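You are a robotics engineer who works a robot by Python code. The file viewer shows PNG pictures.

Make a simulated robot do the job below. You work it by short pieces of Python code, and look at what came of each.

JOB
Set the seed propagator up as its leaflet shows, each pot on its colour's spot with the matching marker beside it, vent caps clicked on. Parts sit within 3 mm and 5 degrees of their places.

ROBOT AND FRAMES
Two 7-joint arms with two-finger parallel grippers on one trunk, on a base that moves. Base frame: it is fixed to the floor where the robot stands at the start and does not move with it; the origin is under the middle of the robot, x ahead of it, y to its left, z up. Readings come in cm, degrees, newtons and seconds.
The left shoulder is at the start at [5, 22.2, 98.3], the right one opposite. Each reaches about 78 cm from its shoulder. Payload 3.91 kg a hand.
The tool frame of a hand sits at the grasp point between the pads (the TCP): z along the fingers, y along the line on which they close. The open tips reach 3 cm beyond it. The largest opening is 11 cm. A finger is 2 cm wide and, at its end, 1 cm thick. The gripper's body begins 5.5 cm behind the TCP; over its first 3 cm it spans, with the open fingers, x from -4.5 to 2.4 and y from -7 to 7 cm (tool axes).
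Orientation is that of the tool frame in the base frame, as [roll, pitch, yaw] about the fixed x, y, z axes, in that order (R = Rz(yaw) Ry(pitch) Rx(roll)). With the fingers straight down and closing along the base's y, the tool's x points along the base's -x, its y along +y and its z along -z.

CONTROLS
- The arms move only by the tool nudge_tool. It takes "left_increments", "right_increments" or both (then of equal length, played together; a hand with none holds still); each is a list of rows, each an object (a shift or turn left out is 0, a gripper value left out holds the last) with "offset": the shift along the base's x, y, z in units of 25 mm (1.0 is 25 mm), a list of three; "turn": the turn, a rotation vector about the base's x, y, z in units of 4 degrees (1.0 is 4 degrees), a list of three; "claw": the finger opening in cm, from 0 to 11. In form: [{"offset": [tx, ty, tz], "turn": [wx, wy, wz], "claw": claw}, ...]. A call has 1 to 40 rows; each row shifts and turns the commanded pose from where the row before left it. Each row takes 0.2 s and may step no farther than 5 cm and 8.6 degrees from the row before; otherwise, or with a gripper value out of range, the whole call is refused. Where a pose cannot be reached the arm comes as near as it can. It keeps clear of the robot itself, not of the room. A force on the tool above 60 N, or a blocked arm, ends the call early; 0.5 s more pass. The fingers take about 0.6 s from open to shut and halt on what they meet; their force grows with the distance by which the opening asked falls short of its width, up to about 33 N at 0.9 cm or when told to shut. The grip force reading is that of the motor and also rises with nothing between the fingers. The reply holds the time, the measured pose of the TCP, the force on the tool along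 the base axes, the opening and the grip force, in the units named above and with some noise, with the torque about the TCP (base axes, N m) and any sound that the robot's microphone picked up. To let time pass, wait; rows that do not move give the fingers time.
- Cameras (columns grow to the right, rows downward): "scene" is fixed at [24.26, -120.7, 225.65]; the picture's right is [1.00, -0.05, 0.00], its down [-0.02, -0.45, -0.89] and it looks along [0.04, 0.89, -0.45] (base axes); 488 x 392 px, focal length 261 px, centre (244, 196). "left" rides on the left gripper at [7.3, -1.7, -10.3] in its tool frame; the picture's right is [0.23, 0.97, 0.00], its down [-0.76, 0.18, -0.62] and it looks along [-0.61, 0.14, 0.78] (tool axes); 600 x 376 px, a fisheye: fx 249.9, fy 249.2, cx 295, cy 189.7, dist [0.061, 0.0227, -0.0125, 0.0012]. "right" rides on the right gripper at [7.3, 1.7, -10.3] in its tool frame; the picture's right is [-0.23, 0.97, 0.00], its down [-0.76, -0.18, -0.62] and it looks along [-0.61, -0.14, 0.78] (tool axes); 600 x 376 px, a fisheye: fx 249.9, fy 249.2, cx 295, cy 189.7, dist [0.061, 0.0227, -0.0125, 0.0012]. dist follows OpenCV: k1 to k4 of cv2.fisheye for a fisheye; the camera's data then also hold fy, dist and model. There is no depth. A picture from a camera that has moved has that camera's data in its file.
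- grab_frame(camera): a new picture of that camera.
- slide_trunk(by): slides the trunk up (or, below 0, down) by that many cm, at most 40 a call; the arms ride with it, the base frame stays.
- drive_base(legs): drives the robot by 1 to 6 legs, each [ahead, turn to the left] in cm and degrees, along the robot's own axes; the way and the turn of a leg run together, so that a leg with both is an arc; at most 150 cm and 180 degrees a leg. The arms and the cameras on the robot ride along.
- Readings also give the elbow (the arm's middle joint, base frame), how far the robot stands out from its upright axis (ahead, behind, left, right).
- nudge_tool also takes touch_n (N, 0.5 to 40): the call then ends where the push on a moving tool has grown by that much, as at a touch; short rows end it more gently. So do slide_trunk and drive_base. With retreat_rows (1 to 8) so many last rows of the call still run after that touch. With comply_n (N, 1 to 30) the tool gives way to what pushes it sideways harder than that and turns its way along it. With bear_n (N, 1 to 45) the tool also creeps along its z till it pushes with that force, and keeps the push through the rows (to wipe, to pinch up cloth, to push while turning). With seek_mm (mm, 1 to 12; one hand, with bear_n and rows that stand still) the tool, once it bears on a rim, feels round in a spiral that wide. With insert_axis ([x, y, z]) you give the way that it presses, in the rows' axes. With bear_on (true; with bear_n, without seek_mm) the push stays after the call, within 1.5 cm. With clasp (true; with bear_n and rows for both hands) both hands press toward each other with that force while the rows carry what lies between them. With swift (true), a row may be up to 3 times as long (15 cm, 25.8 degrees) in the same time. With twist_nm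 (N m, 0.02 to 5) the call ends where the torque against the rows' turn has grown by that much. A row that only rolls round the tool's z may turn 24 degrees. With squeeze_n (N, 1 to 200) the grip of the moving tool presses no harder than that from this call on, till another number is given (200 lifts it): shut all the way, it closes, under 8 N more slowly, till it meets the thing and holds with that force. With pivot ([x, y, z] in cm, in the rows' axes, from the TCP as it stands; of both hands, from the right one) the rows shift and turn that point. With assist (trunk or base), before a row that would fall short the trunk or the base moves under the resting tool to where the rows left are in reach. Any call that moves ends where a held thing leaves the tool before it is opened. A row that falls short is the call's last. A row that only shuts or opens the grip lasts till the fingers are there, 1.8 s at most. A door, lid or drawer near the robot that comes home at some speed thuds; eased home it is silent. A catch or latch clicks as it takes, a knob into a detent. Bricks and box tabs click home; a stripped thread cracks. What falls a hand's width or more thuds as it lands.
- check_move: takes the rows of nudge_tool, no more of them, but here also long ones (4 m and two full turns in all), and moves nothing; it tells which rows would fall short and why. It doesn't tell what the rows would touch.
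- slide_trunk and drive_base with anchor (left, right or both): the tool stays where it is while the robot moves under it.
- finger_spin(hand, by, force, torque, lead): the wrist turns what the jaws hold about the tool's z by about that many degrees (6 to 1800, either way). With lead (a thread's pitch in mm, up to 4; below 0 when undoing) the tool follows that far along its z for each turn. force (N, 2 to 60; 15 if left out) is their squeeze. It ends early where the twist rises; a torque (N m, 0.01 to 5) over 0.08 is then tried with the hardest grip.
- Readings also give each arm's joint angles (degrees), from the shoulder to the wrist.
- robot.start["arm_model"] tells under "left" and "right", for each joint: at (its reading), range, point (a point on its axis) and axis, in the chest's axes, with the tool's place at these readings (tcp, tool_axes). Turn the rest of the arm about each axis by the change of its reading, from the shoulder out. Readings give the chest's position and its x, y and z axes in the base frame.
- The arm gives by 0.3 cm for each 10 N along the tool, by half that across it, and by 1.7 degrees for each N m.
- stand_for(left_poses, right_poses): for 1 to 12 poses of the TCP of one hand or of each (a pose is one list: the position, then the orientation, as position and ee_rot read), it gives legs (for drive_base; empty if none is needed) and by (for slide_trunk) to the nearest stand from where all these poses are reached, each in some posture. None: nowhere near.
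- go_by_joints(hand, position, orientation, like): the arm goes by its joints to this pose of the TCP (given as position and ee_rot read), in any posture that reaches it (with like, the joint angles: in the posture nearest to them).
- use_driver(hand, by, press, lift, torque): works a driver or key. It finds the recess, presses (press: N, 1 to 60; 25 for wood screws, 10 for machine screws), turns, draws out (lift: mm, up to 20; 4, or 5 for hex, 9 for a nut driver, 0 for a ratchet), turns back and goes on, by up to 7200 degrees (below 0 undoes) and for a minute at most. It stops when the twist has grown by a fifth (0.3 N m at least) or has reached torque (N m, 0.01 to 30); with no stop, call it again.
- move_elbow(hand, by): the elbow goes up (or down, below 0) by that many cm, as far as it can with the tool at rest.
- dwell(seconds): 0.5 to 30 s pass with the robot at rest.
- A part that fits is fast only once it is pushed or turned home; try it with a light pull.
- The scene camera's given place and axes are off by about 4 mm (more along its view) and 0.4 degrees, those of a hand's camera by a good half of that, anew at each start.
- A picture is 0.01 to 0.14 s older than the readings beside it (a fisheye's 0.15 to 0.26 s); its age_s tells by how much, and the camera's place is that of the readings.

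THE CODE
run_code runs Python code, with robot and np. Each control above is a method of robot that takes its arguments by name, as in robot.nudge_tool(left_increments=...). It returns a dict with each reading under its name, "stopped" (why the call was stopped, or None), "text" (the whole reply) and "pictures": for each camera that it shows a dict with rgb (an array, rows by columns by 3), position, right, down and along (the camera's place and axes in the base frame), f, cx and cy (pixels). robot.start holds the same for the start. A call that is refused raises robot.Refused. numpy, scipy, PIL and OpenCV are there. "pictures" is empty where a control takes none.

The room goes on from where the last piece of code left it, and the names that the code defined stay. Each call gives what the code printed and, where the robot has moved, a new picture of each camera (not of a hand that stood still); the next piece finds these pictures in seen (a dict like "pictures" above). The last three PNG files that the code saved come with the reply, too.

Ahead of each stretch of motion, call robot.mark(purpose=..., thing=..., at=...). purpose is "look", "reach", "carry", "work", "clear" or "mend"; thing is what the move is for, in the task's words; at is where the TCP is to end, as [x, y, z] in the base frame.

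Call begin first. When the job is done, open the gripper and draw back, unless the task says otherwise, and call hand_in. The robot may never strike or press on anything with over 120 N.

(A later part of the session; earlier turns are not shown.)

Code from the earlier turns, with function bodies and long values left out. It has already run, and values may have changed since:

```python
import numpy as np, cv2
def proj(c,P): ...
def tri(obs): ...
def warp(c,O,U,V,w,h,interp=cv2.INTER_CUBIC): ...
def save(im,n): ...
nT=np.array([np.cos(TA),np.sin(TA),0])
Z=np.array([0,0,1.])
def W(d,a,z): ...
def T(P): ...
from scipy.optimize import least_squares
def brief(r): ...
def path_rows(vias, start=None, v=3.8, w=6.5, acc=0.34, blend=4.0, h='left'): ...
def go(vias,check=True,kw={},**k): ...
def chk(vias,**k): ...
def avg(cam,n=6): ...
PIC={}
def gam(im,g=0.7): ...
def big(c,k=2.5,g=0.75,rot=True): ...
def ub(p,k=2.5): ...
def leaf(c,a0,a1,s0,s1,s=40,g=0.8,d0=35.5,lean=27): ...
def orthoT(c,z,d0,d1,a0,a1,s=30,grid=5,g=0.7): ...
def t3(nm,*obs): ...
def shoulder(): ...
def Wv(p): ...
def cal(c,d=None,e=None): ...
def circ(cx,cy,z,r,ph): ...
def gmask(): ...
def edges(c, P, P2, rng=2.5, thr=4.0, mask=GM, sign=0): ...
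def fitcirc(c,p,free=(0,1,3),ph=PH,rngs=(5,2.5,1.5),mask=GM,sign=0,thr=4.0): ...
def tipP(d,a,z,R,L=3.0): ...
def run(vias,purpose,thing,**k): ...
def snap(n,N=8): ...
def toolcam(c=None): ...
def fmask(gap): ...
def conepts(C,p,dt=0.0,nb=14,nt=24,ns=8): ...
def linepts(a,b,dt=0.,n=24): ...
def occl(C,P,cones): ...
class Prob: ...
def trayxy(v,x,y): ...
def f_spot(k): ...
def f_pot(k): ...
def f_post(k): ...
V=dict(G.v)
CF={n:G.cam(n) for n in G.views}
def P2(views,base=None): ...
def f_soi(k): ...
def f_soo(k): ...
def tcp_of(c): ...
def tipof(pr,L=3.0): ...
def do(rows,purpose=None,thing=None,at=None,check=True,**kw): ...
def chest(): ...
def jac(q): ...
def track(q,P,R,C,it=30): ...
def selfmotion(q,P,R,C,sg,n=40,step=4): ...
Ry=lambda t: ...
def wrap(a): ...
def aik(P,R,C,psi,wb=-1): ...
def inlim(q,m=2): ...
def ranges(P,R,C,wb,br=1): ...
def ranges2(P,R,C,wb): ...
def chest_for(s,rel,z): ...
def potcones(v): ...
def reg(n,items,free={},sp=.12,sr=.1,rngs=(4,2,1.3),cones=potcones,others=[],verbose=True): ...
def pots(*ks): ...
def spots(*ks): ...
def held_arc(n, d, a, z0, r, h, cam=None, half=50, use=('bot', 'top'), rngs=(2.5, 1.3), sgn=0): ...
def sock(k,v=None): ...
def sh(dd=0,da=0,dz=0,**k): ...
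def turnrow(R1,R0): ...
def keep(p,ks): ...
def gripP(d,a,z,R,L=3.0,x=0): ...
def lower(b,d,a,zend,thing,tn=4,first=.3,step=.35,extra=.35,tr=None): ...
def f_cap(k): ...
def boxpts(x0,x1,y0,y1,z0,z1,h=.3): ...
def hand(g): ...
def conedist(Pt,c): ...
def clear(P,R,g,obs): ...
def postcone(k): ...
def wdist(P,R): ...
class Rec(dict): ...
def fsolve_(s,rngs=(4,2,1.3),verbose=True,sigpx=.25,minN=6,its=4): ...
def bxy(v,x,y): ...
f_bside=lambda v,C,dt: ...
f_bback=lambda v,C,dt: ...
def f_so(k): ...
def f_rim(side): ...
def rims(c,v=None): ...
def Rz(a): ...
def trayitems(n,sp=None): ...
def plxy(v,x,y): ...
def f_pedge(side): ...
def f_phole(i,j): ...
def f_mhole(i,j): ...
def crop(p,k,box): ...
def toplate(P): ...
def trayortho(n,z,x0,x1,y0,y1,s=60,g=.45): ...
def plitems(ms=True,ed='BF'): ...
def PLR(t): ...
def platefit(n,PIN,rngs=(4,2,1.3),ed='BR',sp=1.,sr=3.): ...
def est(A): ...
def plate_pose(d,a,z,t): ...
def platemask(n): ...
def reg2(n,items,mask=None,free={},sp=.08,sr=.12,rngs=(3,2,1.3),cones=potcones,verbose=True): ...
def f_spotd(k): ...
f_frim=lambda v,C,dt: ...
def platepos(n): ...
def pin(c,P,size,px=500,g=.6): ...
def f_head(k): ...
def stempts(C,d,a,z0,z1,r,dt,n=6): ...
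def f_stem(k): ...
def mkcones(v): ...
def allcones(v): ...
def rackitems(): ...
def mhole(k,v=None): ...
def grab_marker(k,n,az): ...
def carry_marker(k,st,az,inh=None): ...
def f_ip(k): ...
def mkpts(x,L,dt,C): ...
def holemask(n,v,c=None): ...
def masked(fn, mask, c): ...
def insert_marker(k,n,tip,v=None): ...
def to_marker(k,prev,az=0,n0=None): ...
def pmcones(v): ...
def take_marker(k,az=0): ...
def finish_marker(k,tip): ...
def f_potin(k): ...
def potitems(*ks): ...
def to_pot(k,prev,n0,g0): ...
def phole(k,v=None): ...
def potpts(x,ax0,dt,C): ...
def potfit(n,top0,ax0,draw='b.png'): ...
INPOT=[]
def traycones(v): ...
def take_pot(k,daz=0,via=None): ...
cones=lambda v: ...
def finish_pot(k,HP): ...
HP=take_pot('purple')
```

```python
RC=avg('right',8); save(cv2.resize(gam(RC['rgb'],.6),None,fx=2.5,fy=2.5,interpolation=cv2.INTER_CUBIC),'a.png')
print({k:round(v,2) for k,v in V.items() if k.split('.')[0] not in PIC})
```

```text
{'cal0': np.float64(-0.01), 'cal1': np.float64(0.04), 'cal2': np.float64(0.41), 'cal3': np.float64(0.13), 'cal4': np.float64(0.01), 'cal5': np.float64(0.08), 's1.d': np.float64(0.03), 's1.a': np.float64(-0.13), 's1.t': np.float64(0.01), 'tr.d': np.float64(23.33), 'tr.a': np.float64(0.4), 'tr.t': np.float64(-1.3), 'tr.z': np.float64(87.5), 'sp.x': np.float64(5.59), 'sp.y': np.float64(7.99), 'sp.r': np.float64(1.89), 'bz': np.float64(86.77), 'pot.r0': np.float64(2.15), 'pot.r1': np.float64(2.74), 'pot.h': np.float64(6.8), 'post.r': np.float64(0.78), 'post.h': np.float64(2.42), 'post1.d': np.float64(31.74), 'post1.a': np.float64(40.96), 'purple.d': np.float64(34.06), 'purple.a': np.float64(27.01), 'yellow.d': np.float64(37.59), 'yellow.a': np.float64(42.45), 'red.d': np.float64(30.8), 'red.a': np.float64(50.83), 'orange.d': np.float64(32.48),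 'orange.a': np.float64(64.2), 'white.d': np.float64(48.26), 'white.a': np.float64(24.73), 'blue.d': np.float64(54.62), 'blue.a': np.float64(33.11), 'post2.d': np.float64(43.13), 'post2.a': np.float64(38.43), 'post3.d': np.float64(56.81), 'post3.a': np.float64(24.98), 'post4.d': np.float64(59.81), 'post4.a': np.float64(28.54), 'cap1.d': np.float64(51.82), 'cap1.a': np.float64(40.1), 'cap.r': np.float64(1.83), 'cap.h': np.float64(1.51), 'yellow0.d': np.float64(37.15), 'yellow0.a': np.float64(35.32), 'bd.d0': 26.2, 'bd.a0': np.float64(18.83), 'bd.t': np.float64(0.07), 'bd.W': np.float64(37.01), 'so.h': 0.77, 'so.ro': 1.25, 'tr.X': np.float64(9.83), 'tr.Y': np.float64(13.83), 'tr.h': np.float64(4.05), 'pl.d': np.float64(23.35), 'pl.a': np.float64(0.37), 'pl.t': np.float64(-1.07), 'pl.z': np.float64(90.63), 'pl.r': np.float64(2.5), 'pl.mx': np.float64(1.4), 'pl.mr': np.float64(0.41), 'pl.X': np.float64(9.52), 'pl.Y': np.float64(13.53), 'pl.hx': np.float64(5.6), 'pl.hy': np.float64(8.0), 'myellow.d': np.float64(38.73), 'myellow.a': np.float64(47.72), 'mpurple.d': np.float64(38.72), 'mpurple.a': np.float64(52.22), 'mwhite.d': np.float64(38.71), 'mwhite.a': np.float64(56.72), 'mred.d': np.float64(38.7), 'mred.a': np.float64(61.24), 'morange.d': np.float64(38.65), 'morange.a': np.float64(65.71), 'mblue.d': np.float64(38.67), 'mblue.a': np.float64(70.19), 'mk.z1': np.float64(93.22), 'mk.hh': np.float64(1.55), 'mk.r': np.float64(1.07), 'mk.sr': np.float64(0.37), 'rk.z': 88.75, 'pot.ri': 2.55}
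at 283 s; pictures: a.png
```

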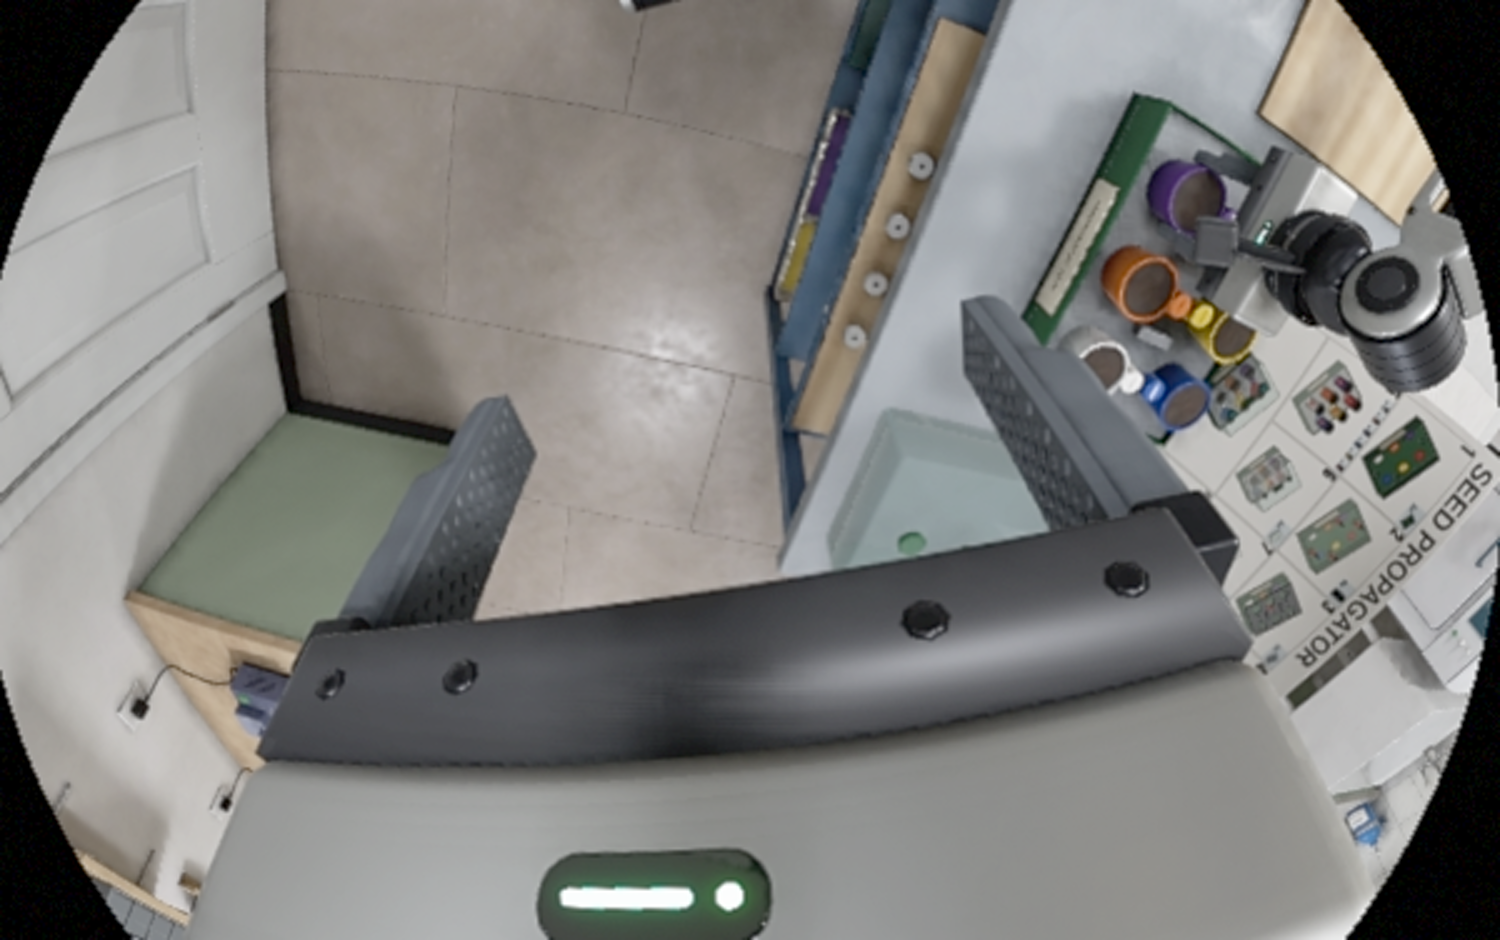

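```python
def enh(im,lo=1,hi=99):
    im=im.astype(np.float32); m=im.mean(-1); a,b=np.percentile(m[m>15],[lo,hi]); return np.clip((im-a)/(b-a)*255,0,255).astype(np.uint8)
def wall(c,a,d0,d1,z0,z1,s=45):
    return warp(c,W(d1,a,z1),-nT/s,-Z/s,int((d1-d0)*s),int((z1-z0)*s))
ims=[enh(wall(CF[n],-19.6,2,34,84,98),5,97) for n in('pwhite3','mwhite3')]
save(np.vstack(ims),'a.png')
ims=[enh(wall(CF[n],-19.6,2,34,84,98),5,97) for n in('pwhite4','lid0')]
save(np.vstack(ims),'b.png')
save(enh(orthoT(CF['lid0'],95.5,0,36,-44,-14,35)),'c.png')
```

```text
at 283 s; pictures: a.png, b.png, c.png
```

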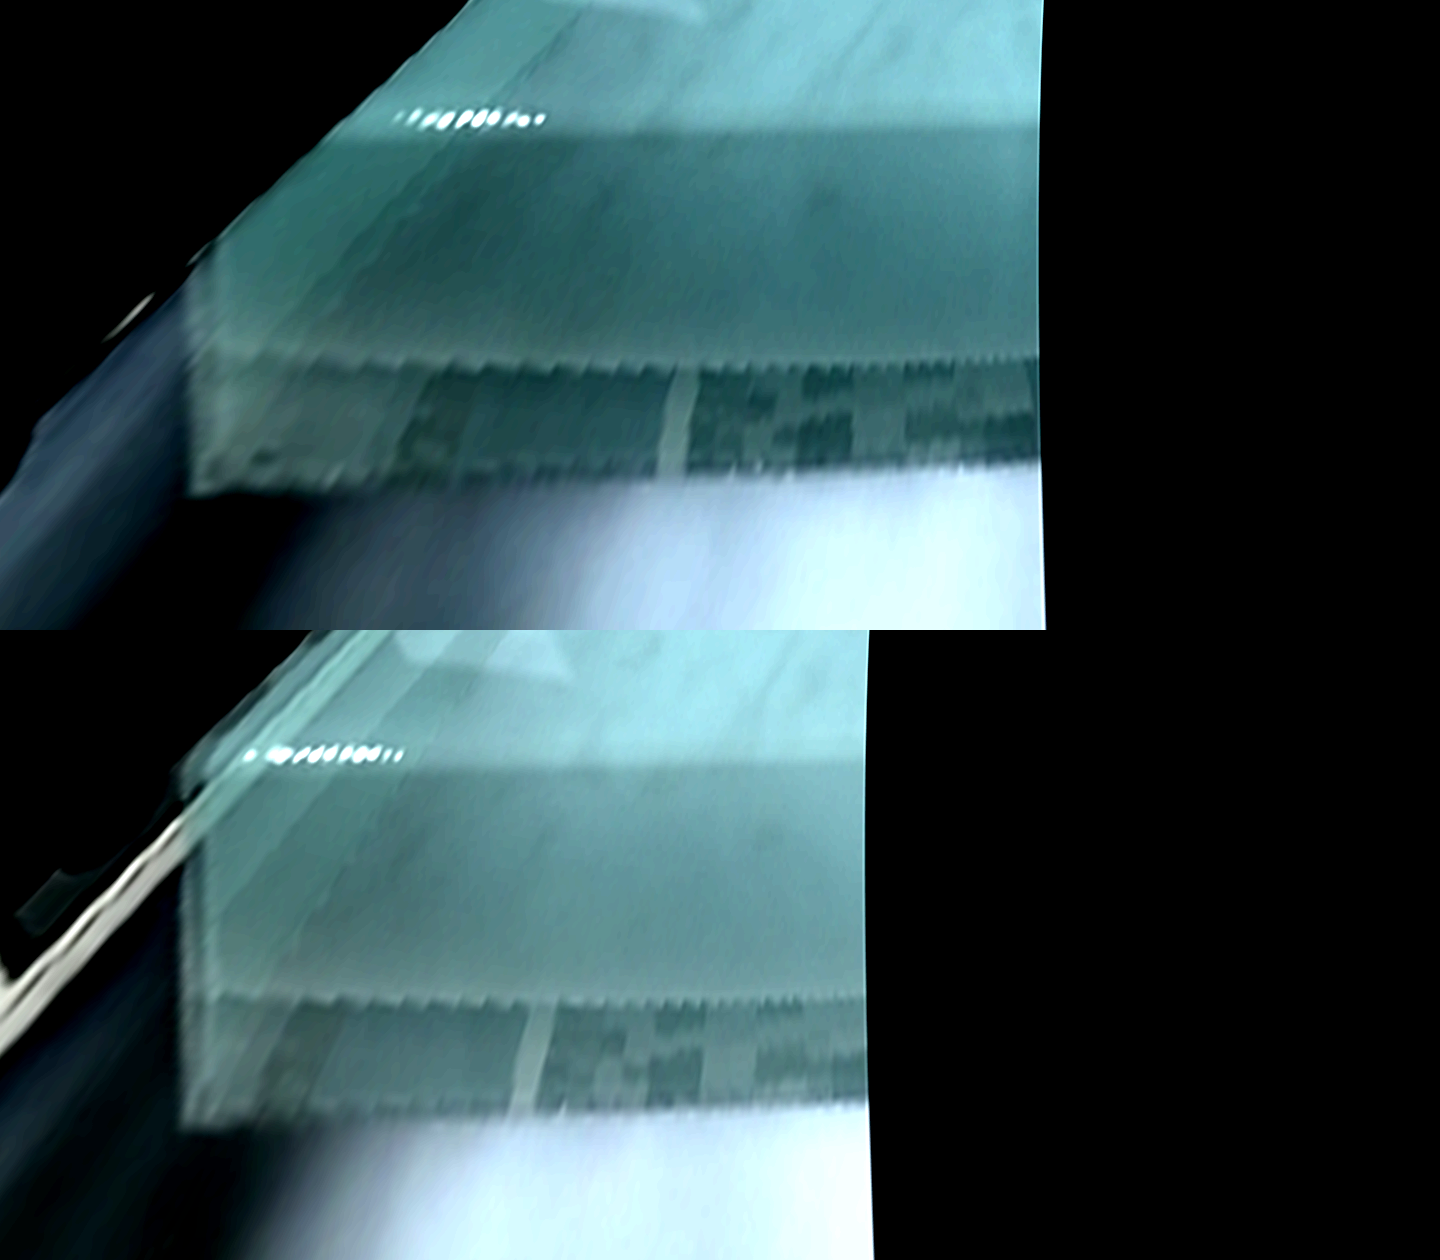

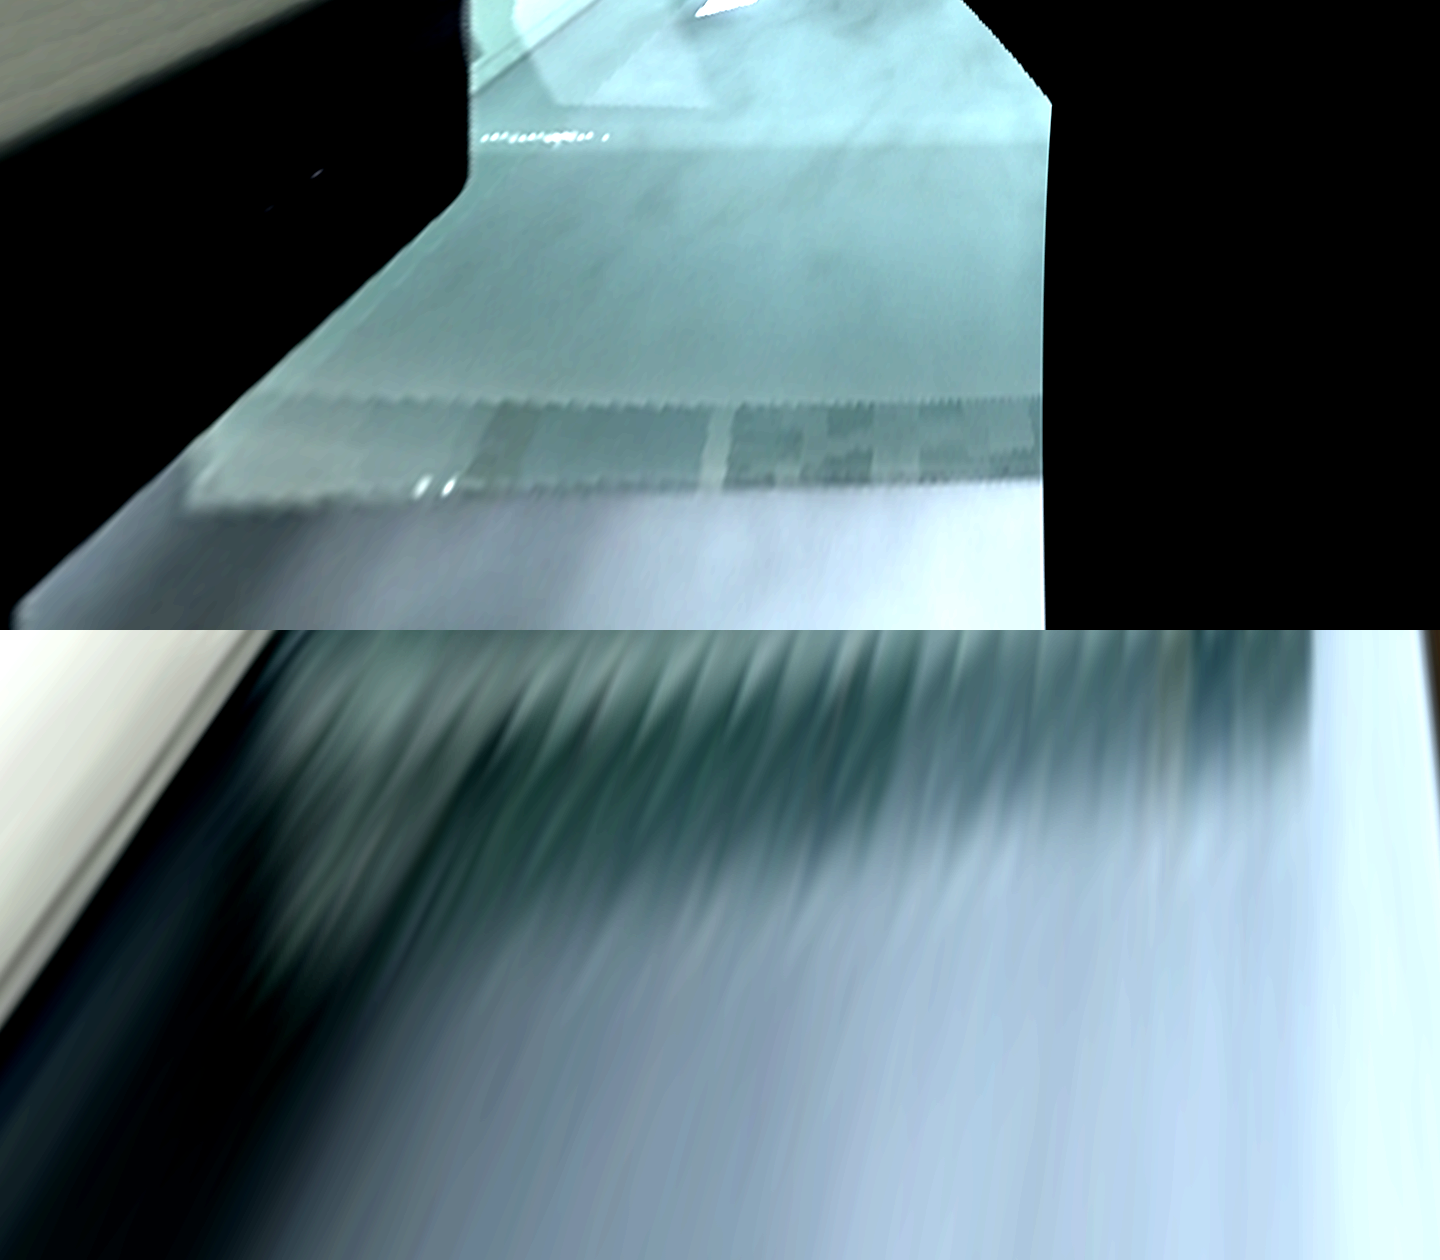

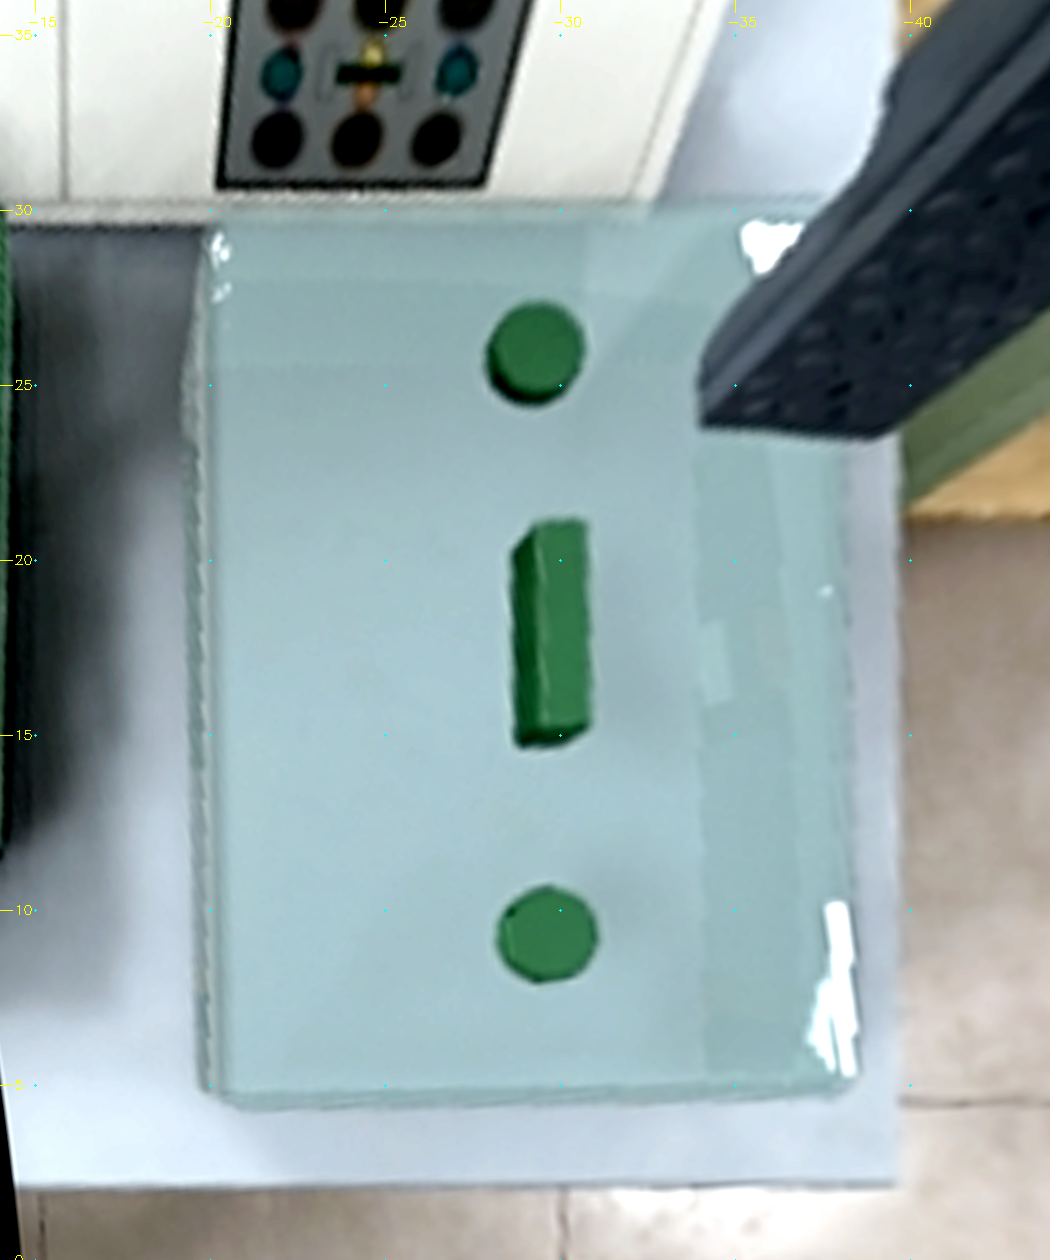

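```python
def lidT(v,P,pre='ld'):
    P=np.atleast_2d(np.array(P,float)); t=np.radians(v[pre+'.t']); c,s=np.cos(t),np.sin(t)
    return np.stack([v[pre+'.d']+c*P[:,0]-s*P[:,1],v[pre+'.a']+s*P[:,0]+c*P[:,1],v[pre+'.z']+P[:,2]],1)
def lidinv(v,C,pre='ld'):
    p=T(C); t=np.radians(v[pre+'.t']); c,s=np.cos(t),np.sin(t); x,y=p[0]-v[pre+'.d'],p[1]-v[pre+'.a']
    return np.array([c*x+s*y,-s*x+c*y,p[2]-v[pre+'.z']])
def boxsil(lo,hi,C,dt,n=6,m=.12):
    out=[]
    for ax in range(3):
        o=[i for i in range(3) if i!=ax]
        for s0 in(0,1):
            for s1 in(0,1):
                f0=(C[o[0]]>hi[o[0]]) if s0 else (C[o[0]]<lo[o[0]]); f1=(C[o[1]]>hi[o[1]]) if s1 else (C[o[1]]<lo[o[1]])
                if f0!=f1:
                    k=max(3,int(n*(1 if ax else 2.5))); u=m+(1-2*m)*(np.arange(k)+.5)/k+dt*.1; P=np.zeros((k,3))
                    P[:,ax]=lo[ax]+(hi[ax]-lo[ax])*u; P[:,o[0]]=(lo,hi)[s0][o[0]]; P[:,o[1]]=(lo,hi)[s1][o[1]]; out.append(P)
    return np.vstack(out)
def f_handle(C0):
    def f(v,C,dt):
        lo=np.array([-v['ld.hx'],-v['ld.hy'],v['ld.H']]); hi=np.array([v['ld.hx'],v['ld.hy'],v['ld.H']+v['ld.hh']])
        return lo,hi
    def g(v,C,dt):
        lo,hi=f(v,C,dt); lo0,hi0=np.array([-3,-.8,9]),np.array([3,.8,10.6])
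        U=(boxsil(lo0,hi0,C0,dt,4)-lo0)/(hi0-lo0); return Wv(lidT(v,lo+U*(hi-lo)))
    return g
def f_boss(s):
    def f(v,C,dt):
        p=lidT(v,[s*v['ld.bx'],0,v['ld.H']])[0]; return conepts(C,(p[0],p[1],p[2],v['ld.br'],p[2]+v['ld.bh'],v['ld.br']+1e-4),dt,12,14,1)
    return f
def f_lidline(a,b,n=24):
    def f(v,C,dt):
        S=np.array([v['ld.X'],v['ld.Y'],v['ld.H']]); return linepts(lidT(v,np.array(a)*S)[0],lidT(v,np.array(b)*S)[0],dt,n)
    return f
def fitfix(v0,sg,items,rngs=(4,2.5,1.5),verbose=True):
    v=dict(v0); ks=[k for k in sg if sg[k]]
    for rg in rngs:
        D=[]
        for c,m,name,fn,thr in items:
            if '_f' not in c: c['_f']=c['rgb'].astype(np.float32)
            e,nn,ok=edges(c,fn(v,c['position'],0.),fn(v,c['position'],.01),rg,mask=m,thr=thr)
            if ok.sum()>=4: D.append((c,name,fn,e,nn,ok))
        def res(x,parts=False):
            w={**v,**dict(zip(ks,x))}; o=[((proj(c,fn(w,c['position'],0.))-e)*nn).sum(1)[ok] for c,name,fn,e,nn,ok in D]
            if parts: return o
            o=np.concatenate(o)/max(.3,rg/5); return np.r_[np.sign(o)*np.sqrt(np.log1p(o*o))*.7,[(w[k]-v0[k])/sg[k] for k in ks]]
        s=least_squares(res,[v[k] for k in ks]); v.update(zip(ks,s.x))
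    sd=np.sqrt(np.diag(np.linalg.inv(s.jac.T@s.jac)))
    if verbose:
        print('; '.join(f'{d[1]} {len(o)} {np.median(np.abs(o)):.2f}' for d,o in zip(D,res(s.x,True))))
        print(', '.join(f'{k}={v[k]:.2f}({e:.2f})' for k,e in zip(ks,sd)))
    return v
def drawfix(c,v,fns,k=2.5,g=.6,box=None):
    im=cv2.resize(gam(c['rgb'],g),None,fx=k,fy=k,interpolation=cv2.INTER_CUBIC)
    for fn in fns:
        for u in proj(c,fn(v,c['position'],0.)):
            if np.all(np.abs(u)<2000): cv2.circle(im,(int(round((u[0]+.5)*k-.5)),int(round((u[1]+.5)*k-.5))),1,(255,0,255),-1)
    if box is not None: im=im[int(box[1]*k):int(box[3]*k),int(box[0]*k):int(box[2]*k)]
    return im[::-1,::-1].copy()
# boss top by triangulation
print(T(tri([(CF['lid0'],*ub((481,604))),(CF['mwhite3'],*ub((1398,566))),(CF['pwhite3'],*ub((1364,488))),(CF['pblue4'],*ub((1360,445)))])[0]))
LD={'ld.d':17.4,'ld.a':-29.3,'ld.t':1.0,'ld.z':86.4,'ld.H':9.0,'ld.X':13.0,'ld.Y':9.1,'ld.hx':3.0,'ld.hy':.8,'ld.hh':1.6,'ld.bx':8.2,'ld.br':1.4,'ld.bh':.7}
fns=lambda c:[f_handle(lidinv(LD,c['position'])),f_boss(1),f_boss(-1)]+[f_lidline(a,b) for a,b in [((-1,1,0),(1,1,0)),((-1,1,1),(1,1,1)),((1,1,0),(1,1,1)),((1,-1,1),(1,1,1)),((-1,-1,1),(-1,1,1)),((-1,-1,1),(1,-1,1)),((1,-1,0),(1,1,0))]]
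for n,f in(('lid0','a'),('tray1','b'),('pwhite3','c')): save(drawfix(CF[n],LD,fns(CF[n])),f+'.png')
```

```text
[ 26.33831946 -29.68023757  94.91582656]
at 283 s; pictures: a.png, b.png, c.png
```

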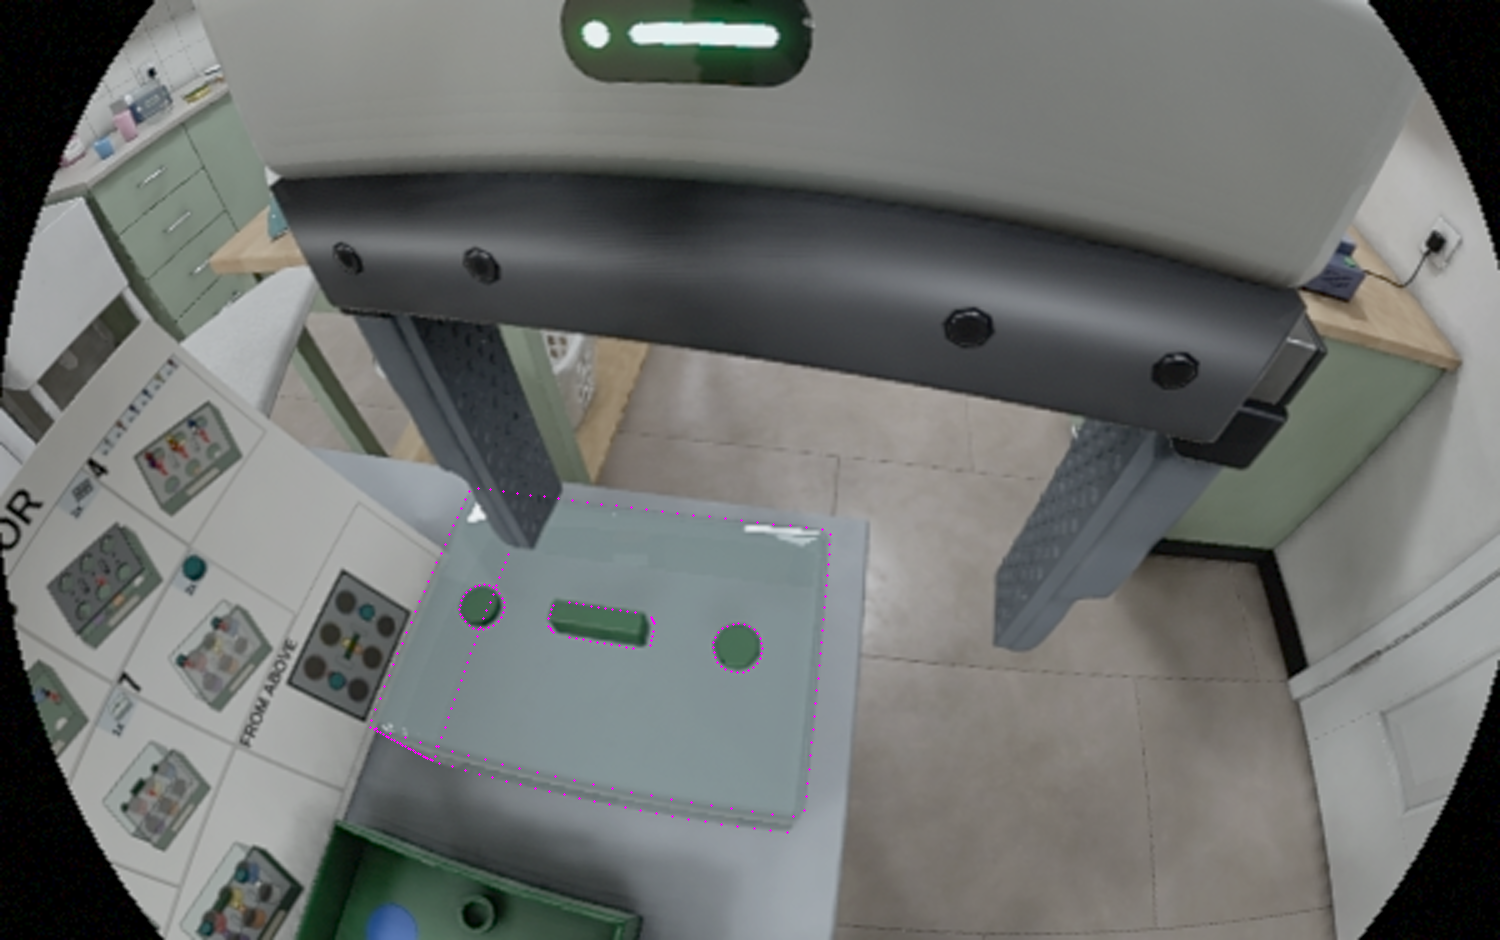

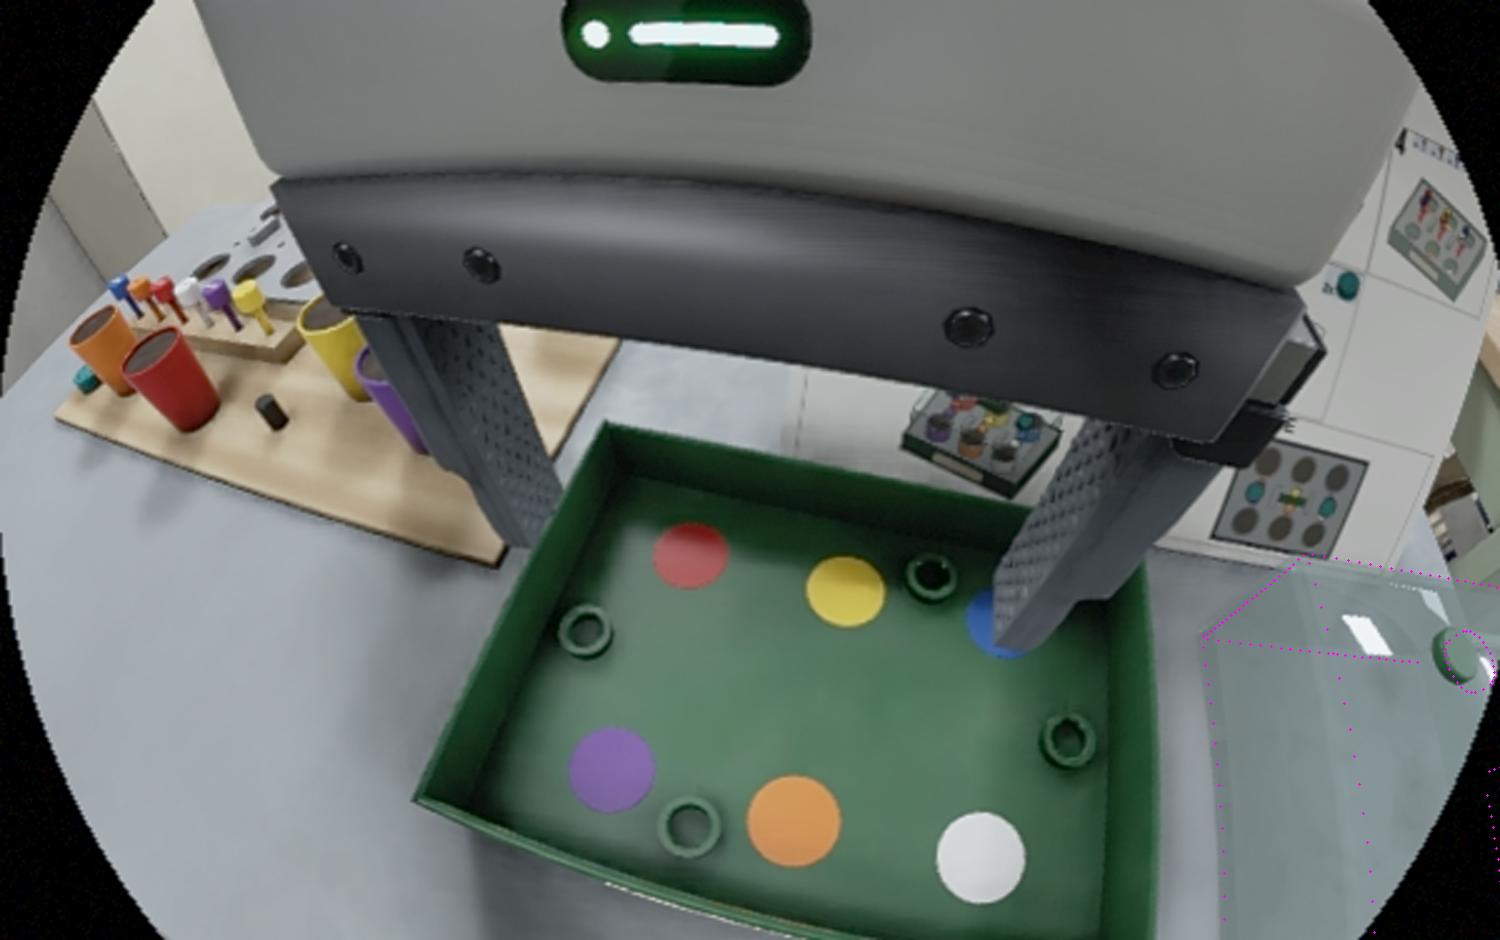

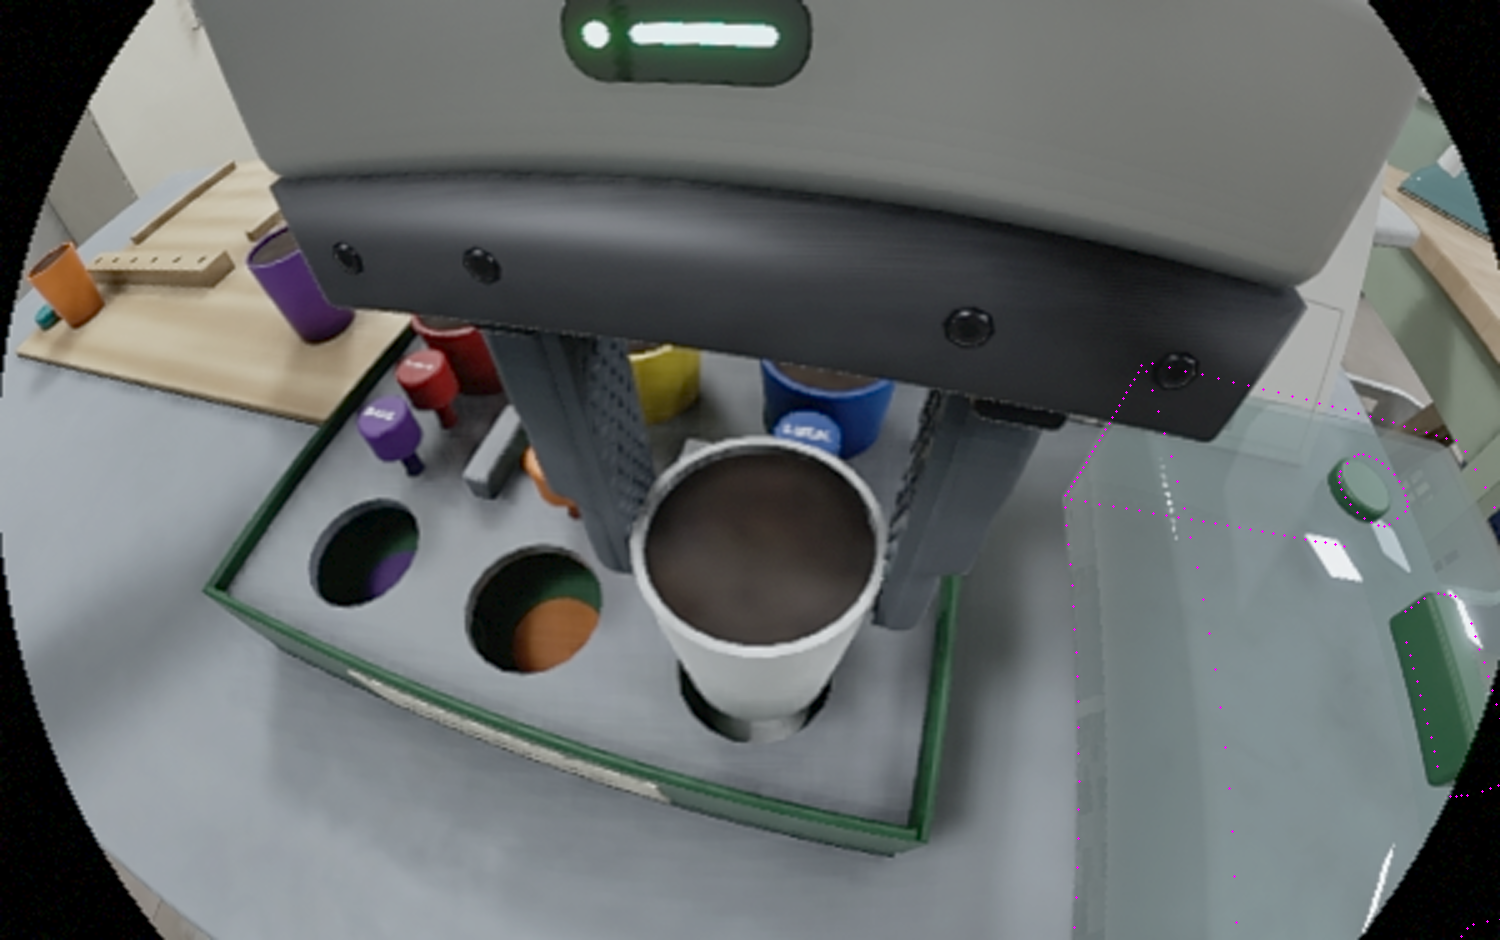

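```python
LD.update({'ld.H':7.9,'ld.d':17.8,'ld.a':-29.7,'ld.bx':8.5,'ld.bh':.6,'ld.X':13.3,'ld.Y':9.3,'ld.hh':1.8})
M=lambda n:fmask(PIC[n].get('gap',11))
its=[]
for n in('lid0','mwhite3','pwhite3','pblue3','pblue4','mblue3','tray1','porange3','leaf2','pwhite4'):
    c=CF[n]; m=M(n)
    its+=[(c,m,n+'/h',f_handle(lidinv(LD,c['position'])),6),(c,m,n+'/b+',f_boss(1),6),(c,m,n+'/b-',f_boss(-1),6)]
    its+=[(c,m,n+'/foot',f_lidline((-.95,1,0),(.95,1,0)),1.5)]
    if n not in('lid0','leaf2'): its+=[(c,m,n+'/vert',f_lidline((1,1,.05),(1,1,.85),10),1.5)]
    its+=[(c,m,n+'/far',f_lidline((1,-.9,.985),(1,.9,.985)),1.5)]
    if n in('lid0',): its+=[(c,m,n+'/near',f_lidline((-1,-.9,.97),(-1,.9,.97)),1.5),(c,m,n+'/R',f_lidline((-.9,-1,.985),(.9,-1,.985)),1.5)]
sg={k:1. for k in LD}; sg['ld.t']=3; sg['ld.z']=.3
LD=fitfix(LD,sg,its,(4,3,2,1.5))
for n,f in(('lid0','a'),('mwhite3','b'),('pwhite3','c')): save(drawfix(CF[n],LD,fns(CF[n])),f+'.png')
```

```text
lid0/h 36 0.19; lid0/b+ 28 0.17; lid0/b- 28 0.15; lid0/foot 18 1.06; lid0/far 18 0.28; lid0/near 24 0.87; lid0/R 16 0.93; mwhite3/h 5 0.04; mwhite3/b+ 26 0.71; mwhite3/foot 15 0.32; mwhite3/vert 9 0.46; mwhite3/far 20 0.41; pwhite3/h 20 0.38; pwhite3/b+ 27 0.52; pwhite3/foot 17 0.25; pwhite3/vert 5 0.28; pwhite3/far 16 0.68; pblue3/h 14 1.06; pblue3/b+ 28 0.18; pblue3/foot 12 0.31; pblue3/vert 10 0.21; pblue3/far 21 0.24; pblue4/b+ 25 0.32; pblue4/foot 13 0.94; pblue4/vert 9 0.25; pblue4/far 10 0.18; mblue3/b+ 28 0.16; mblue3/foot 12 1.20; mblue3/vert 10 0.09; mblue3/far 23 0.28; tray1/b+ 19 0.25; tray1/foot 15 0.23; tray1/vert 9 1.16; tray1/far 21 0.23; porange3/b+ 17 0.60; porange3/foot 18 0.19; porange3/vert 8 1.05; porange3/far 17 0.32; leaf2/b+ 17 0.12; leaf2/far 23 0.13; pwhite4/b+ 25 0.18; pwhite4/foot 18 0.23; pwhite4/far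 17 0.27
ld.d=17.84(0.01), ld.a=-29.72(0.01), ld.t=1.10(0.05), ld.z=85.54(0.03), ld.H=8.87(0.02), ld.X=13.37(0.01), ld.Y=9.23(0.02), ld.hx=2.96(0.01), ld.hy=0.67(0.02), ld.hh=2.12(0.03), ld.bx=8.53(0.01), ld.br=1.36(0.01), ld.bh=0.68(0.02)
at 283 s; pictures: a.png, b.png, c.png
```

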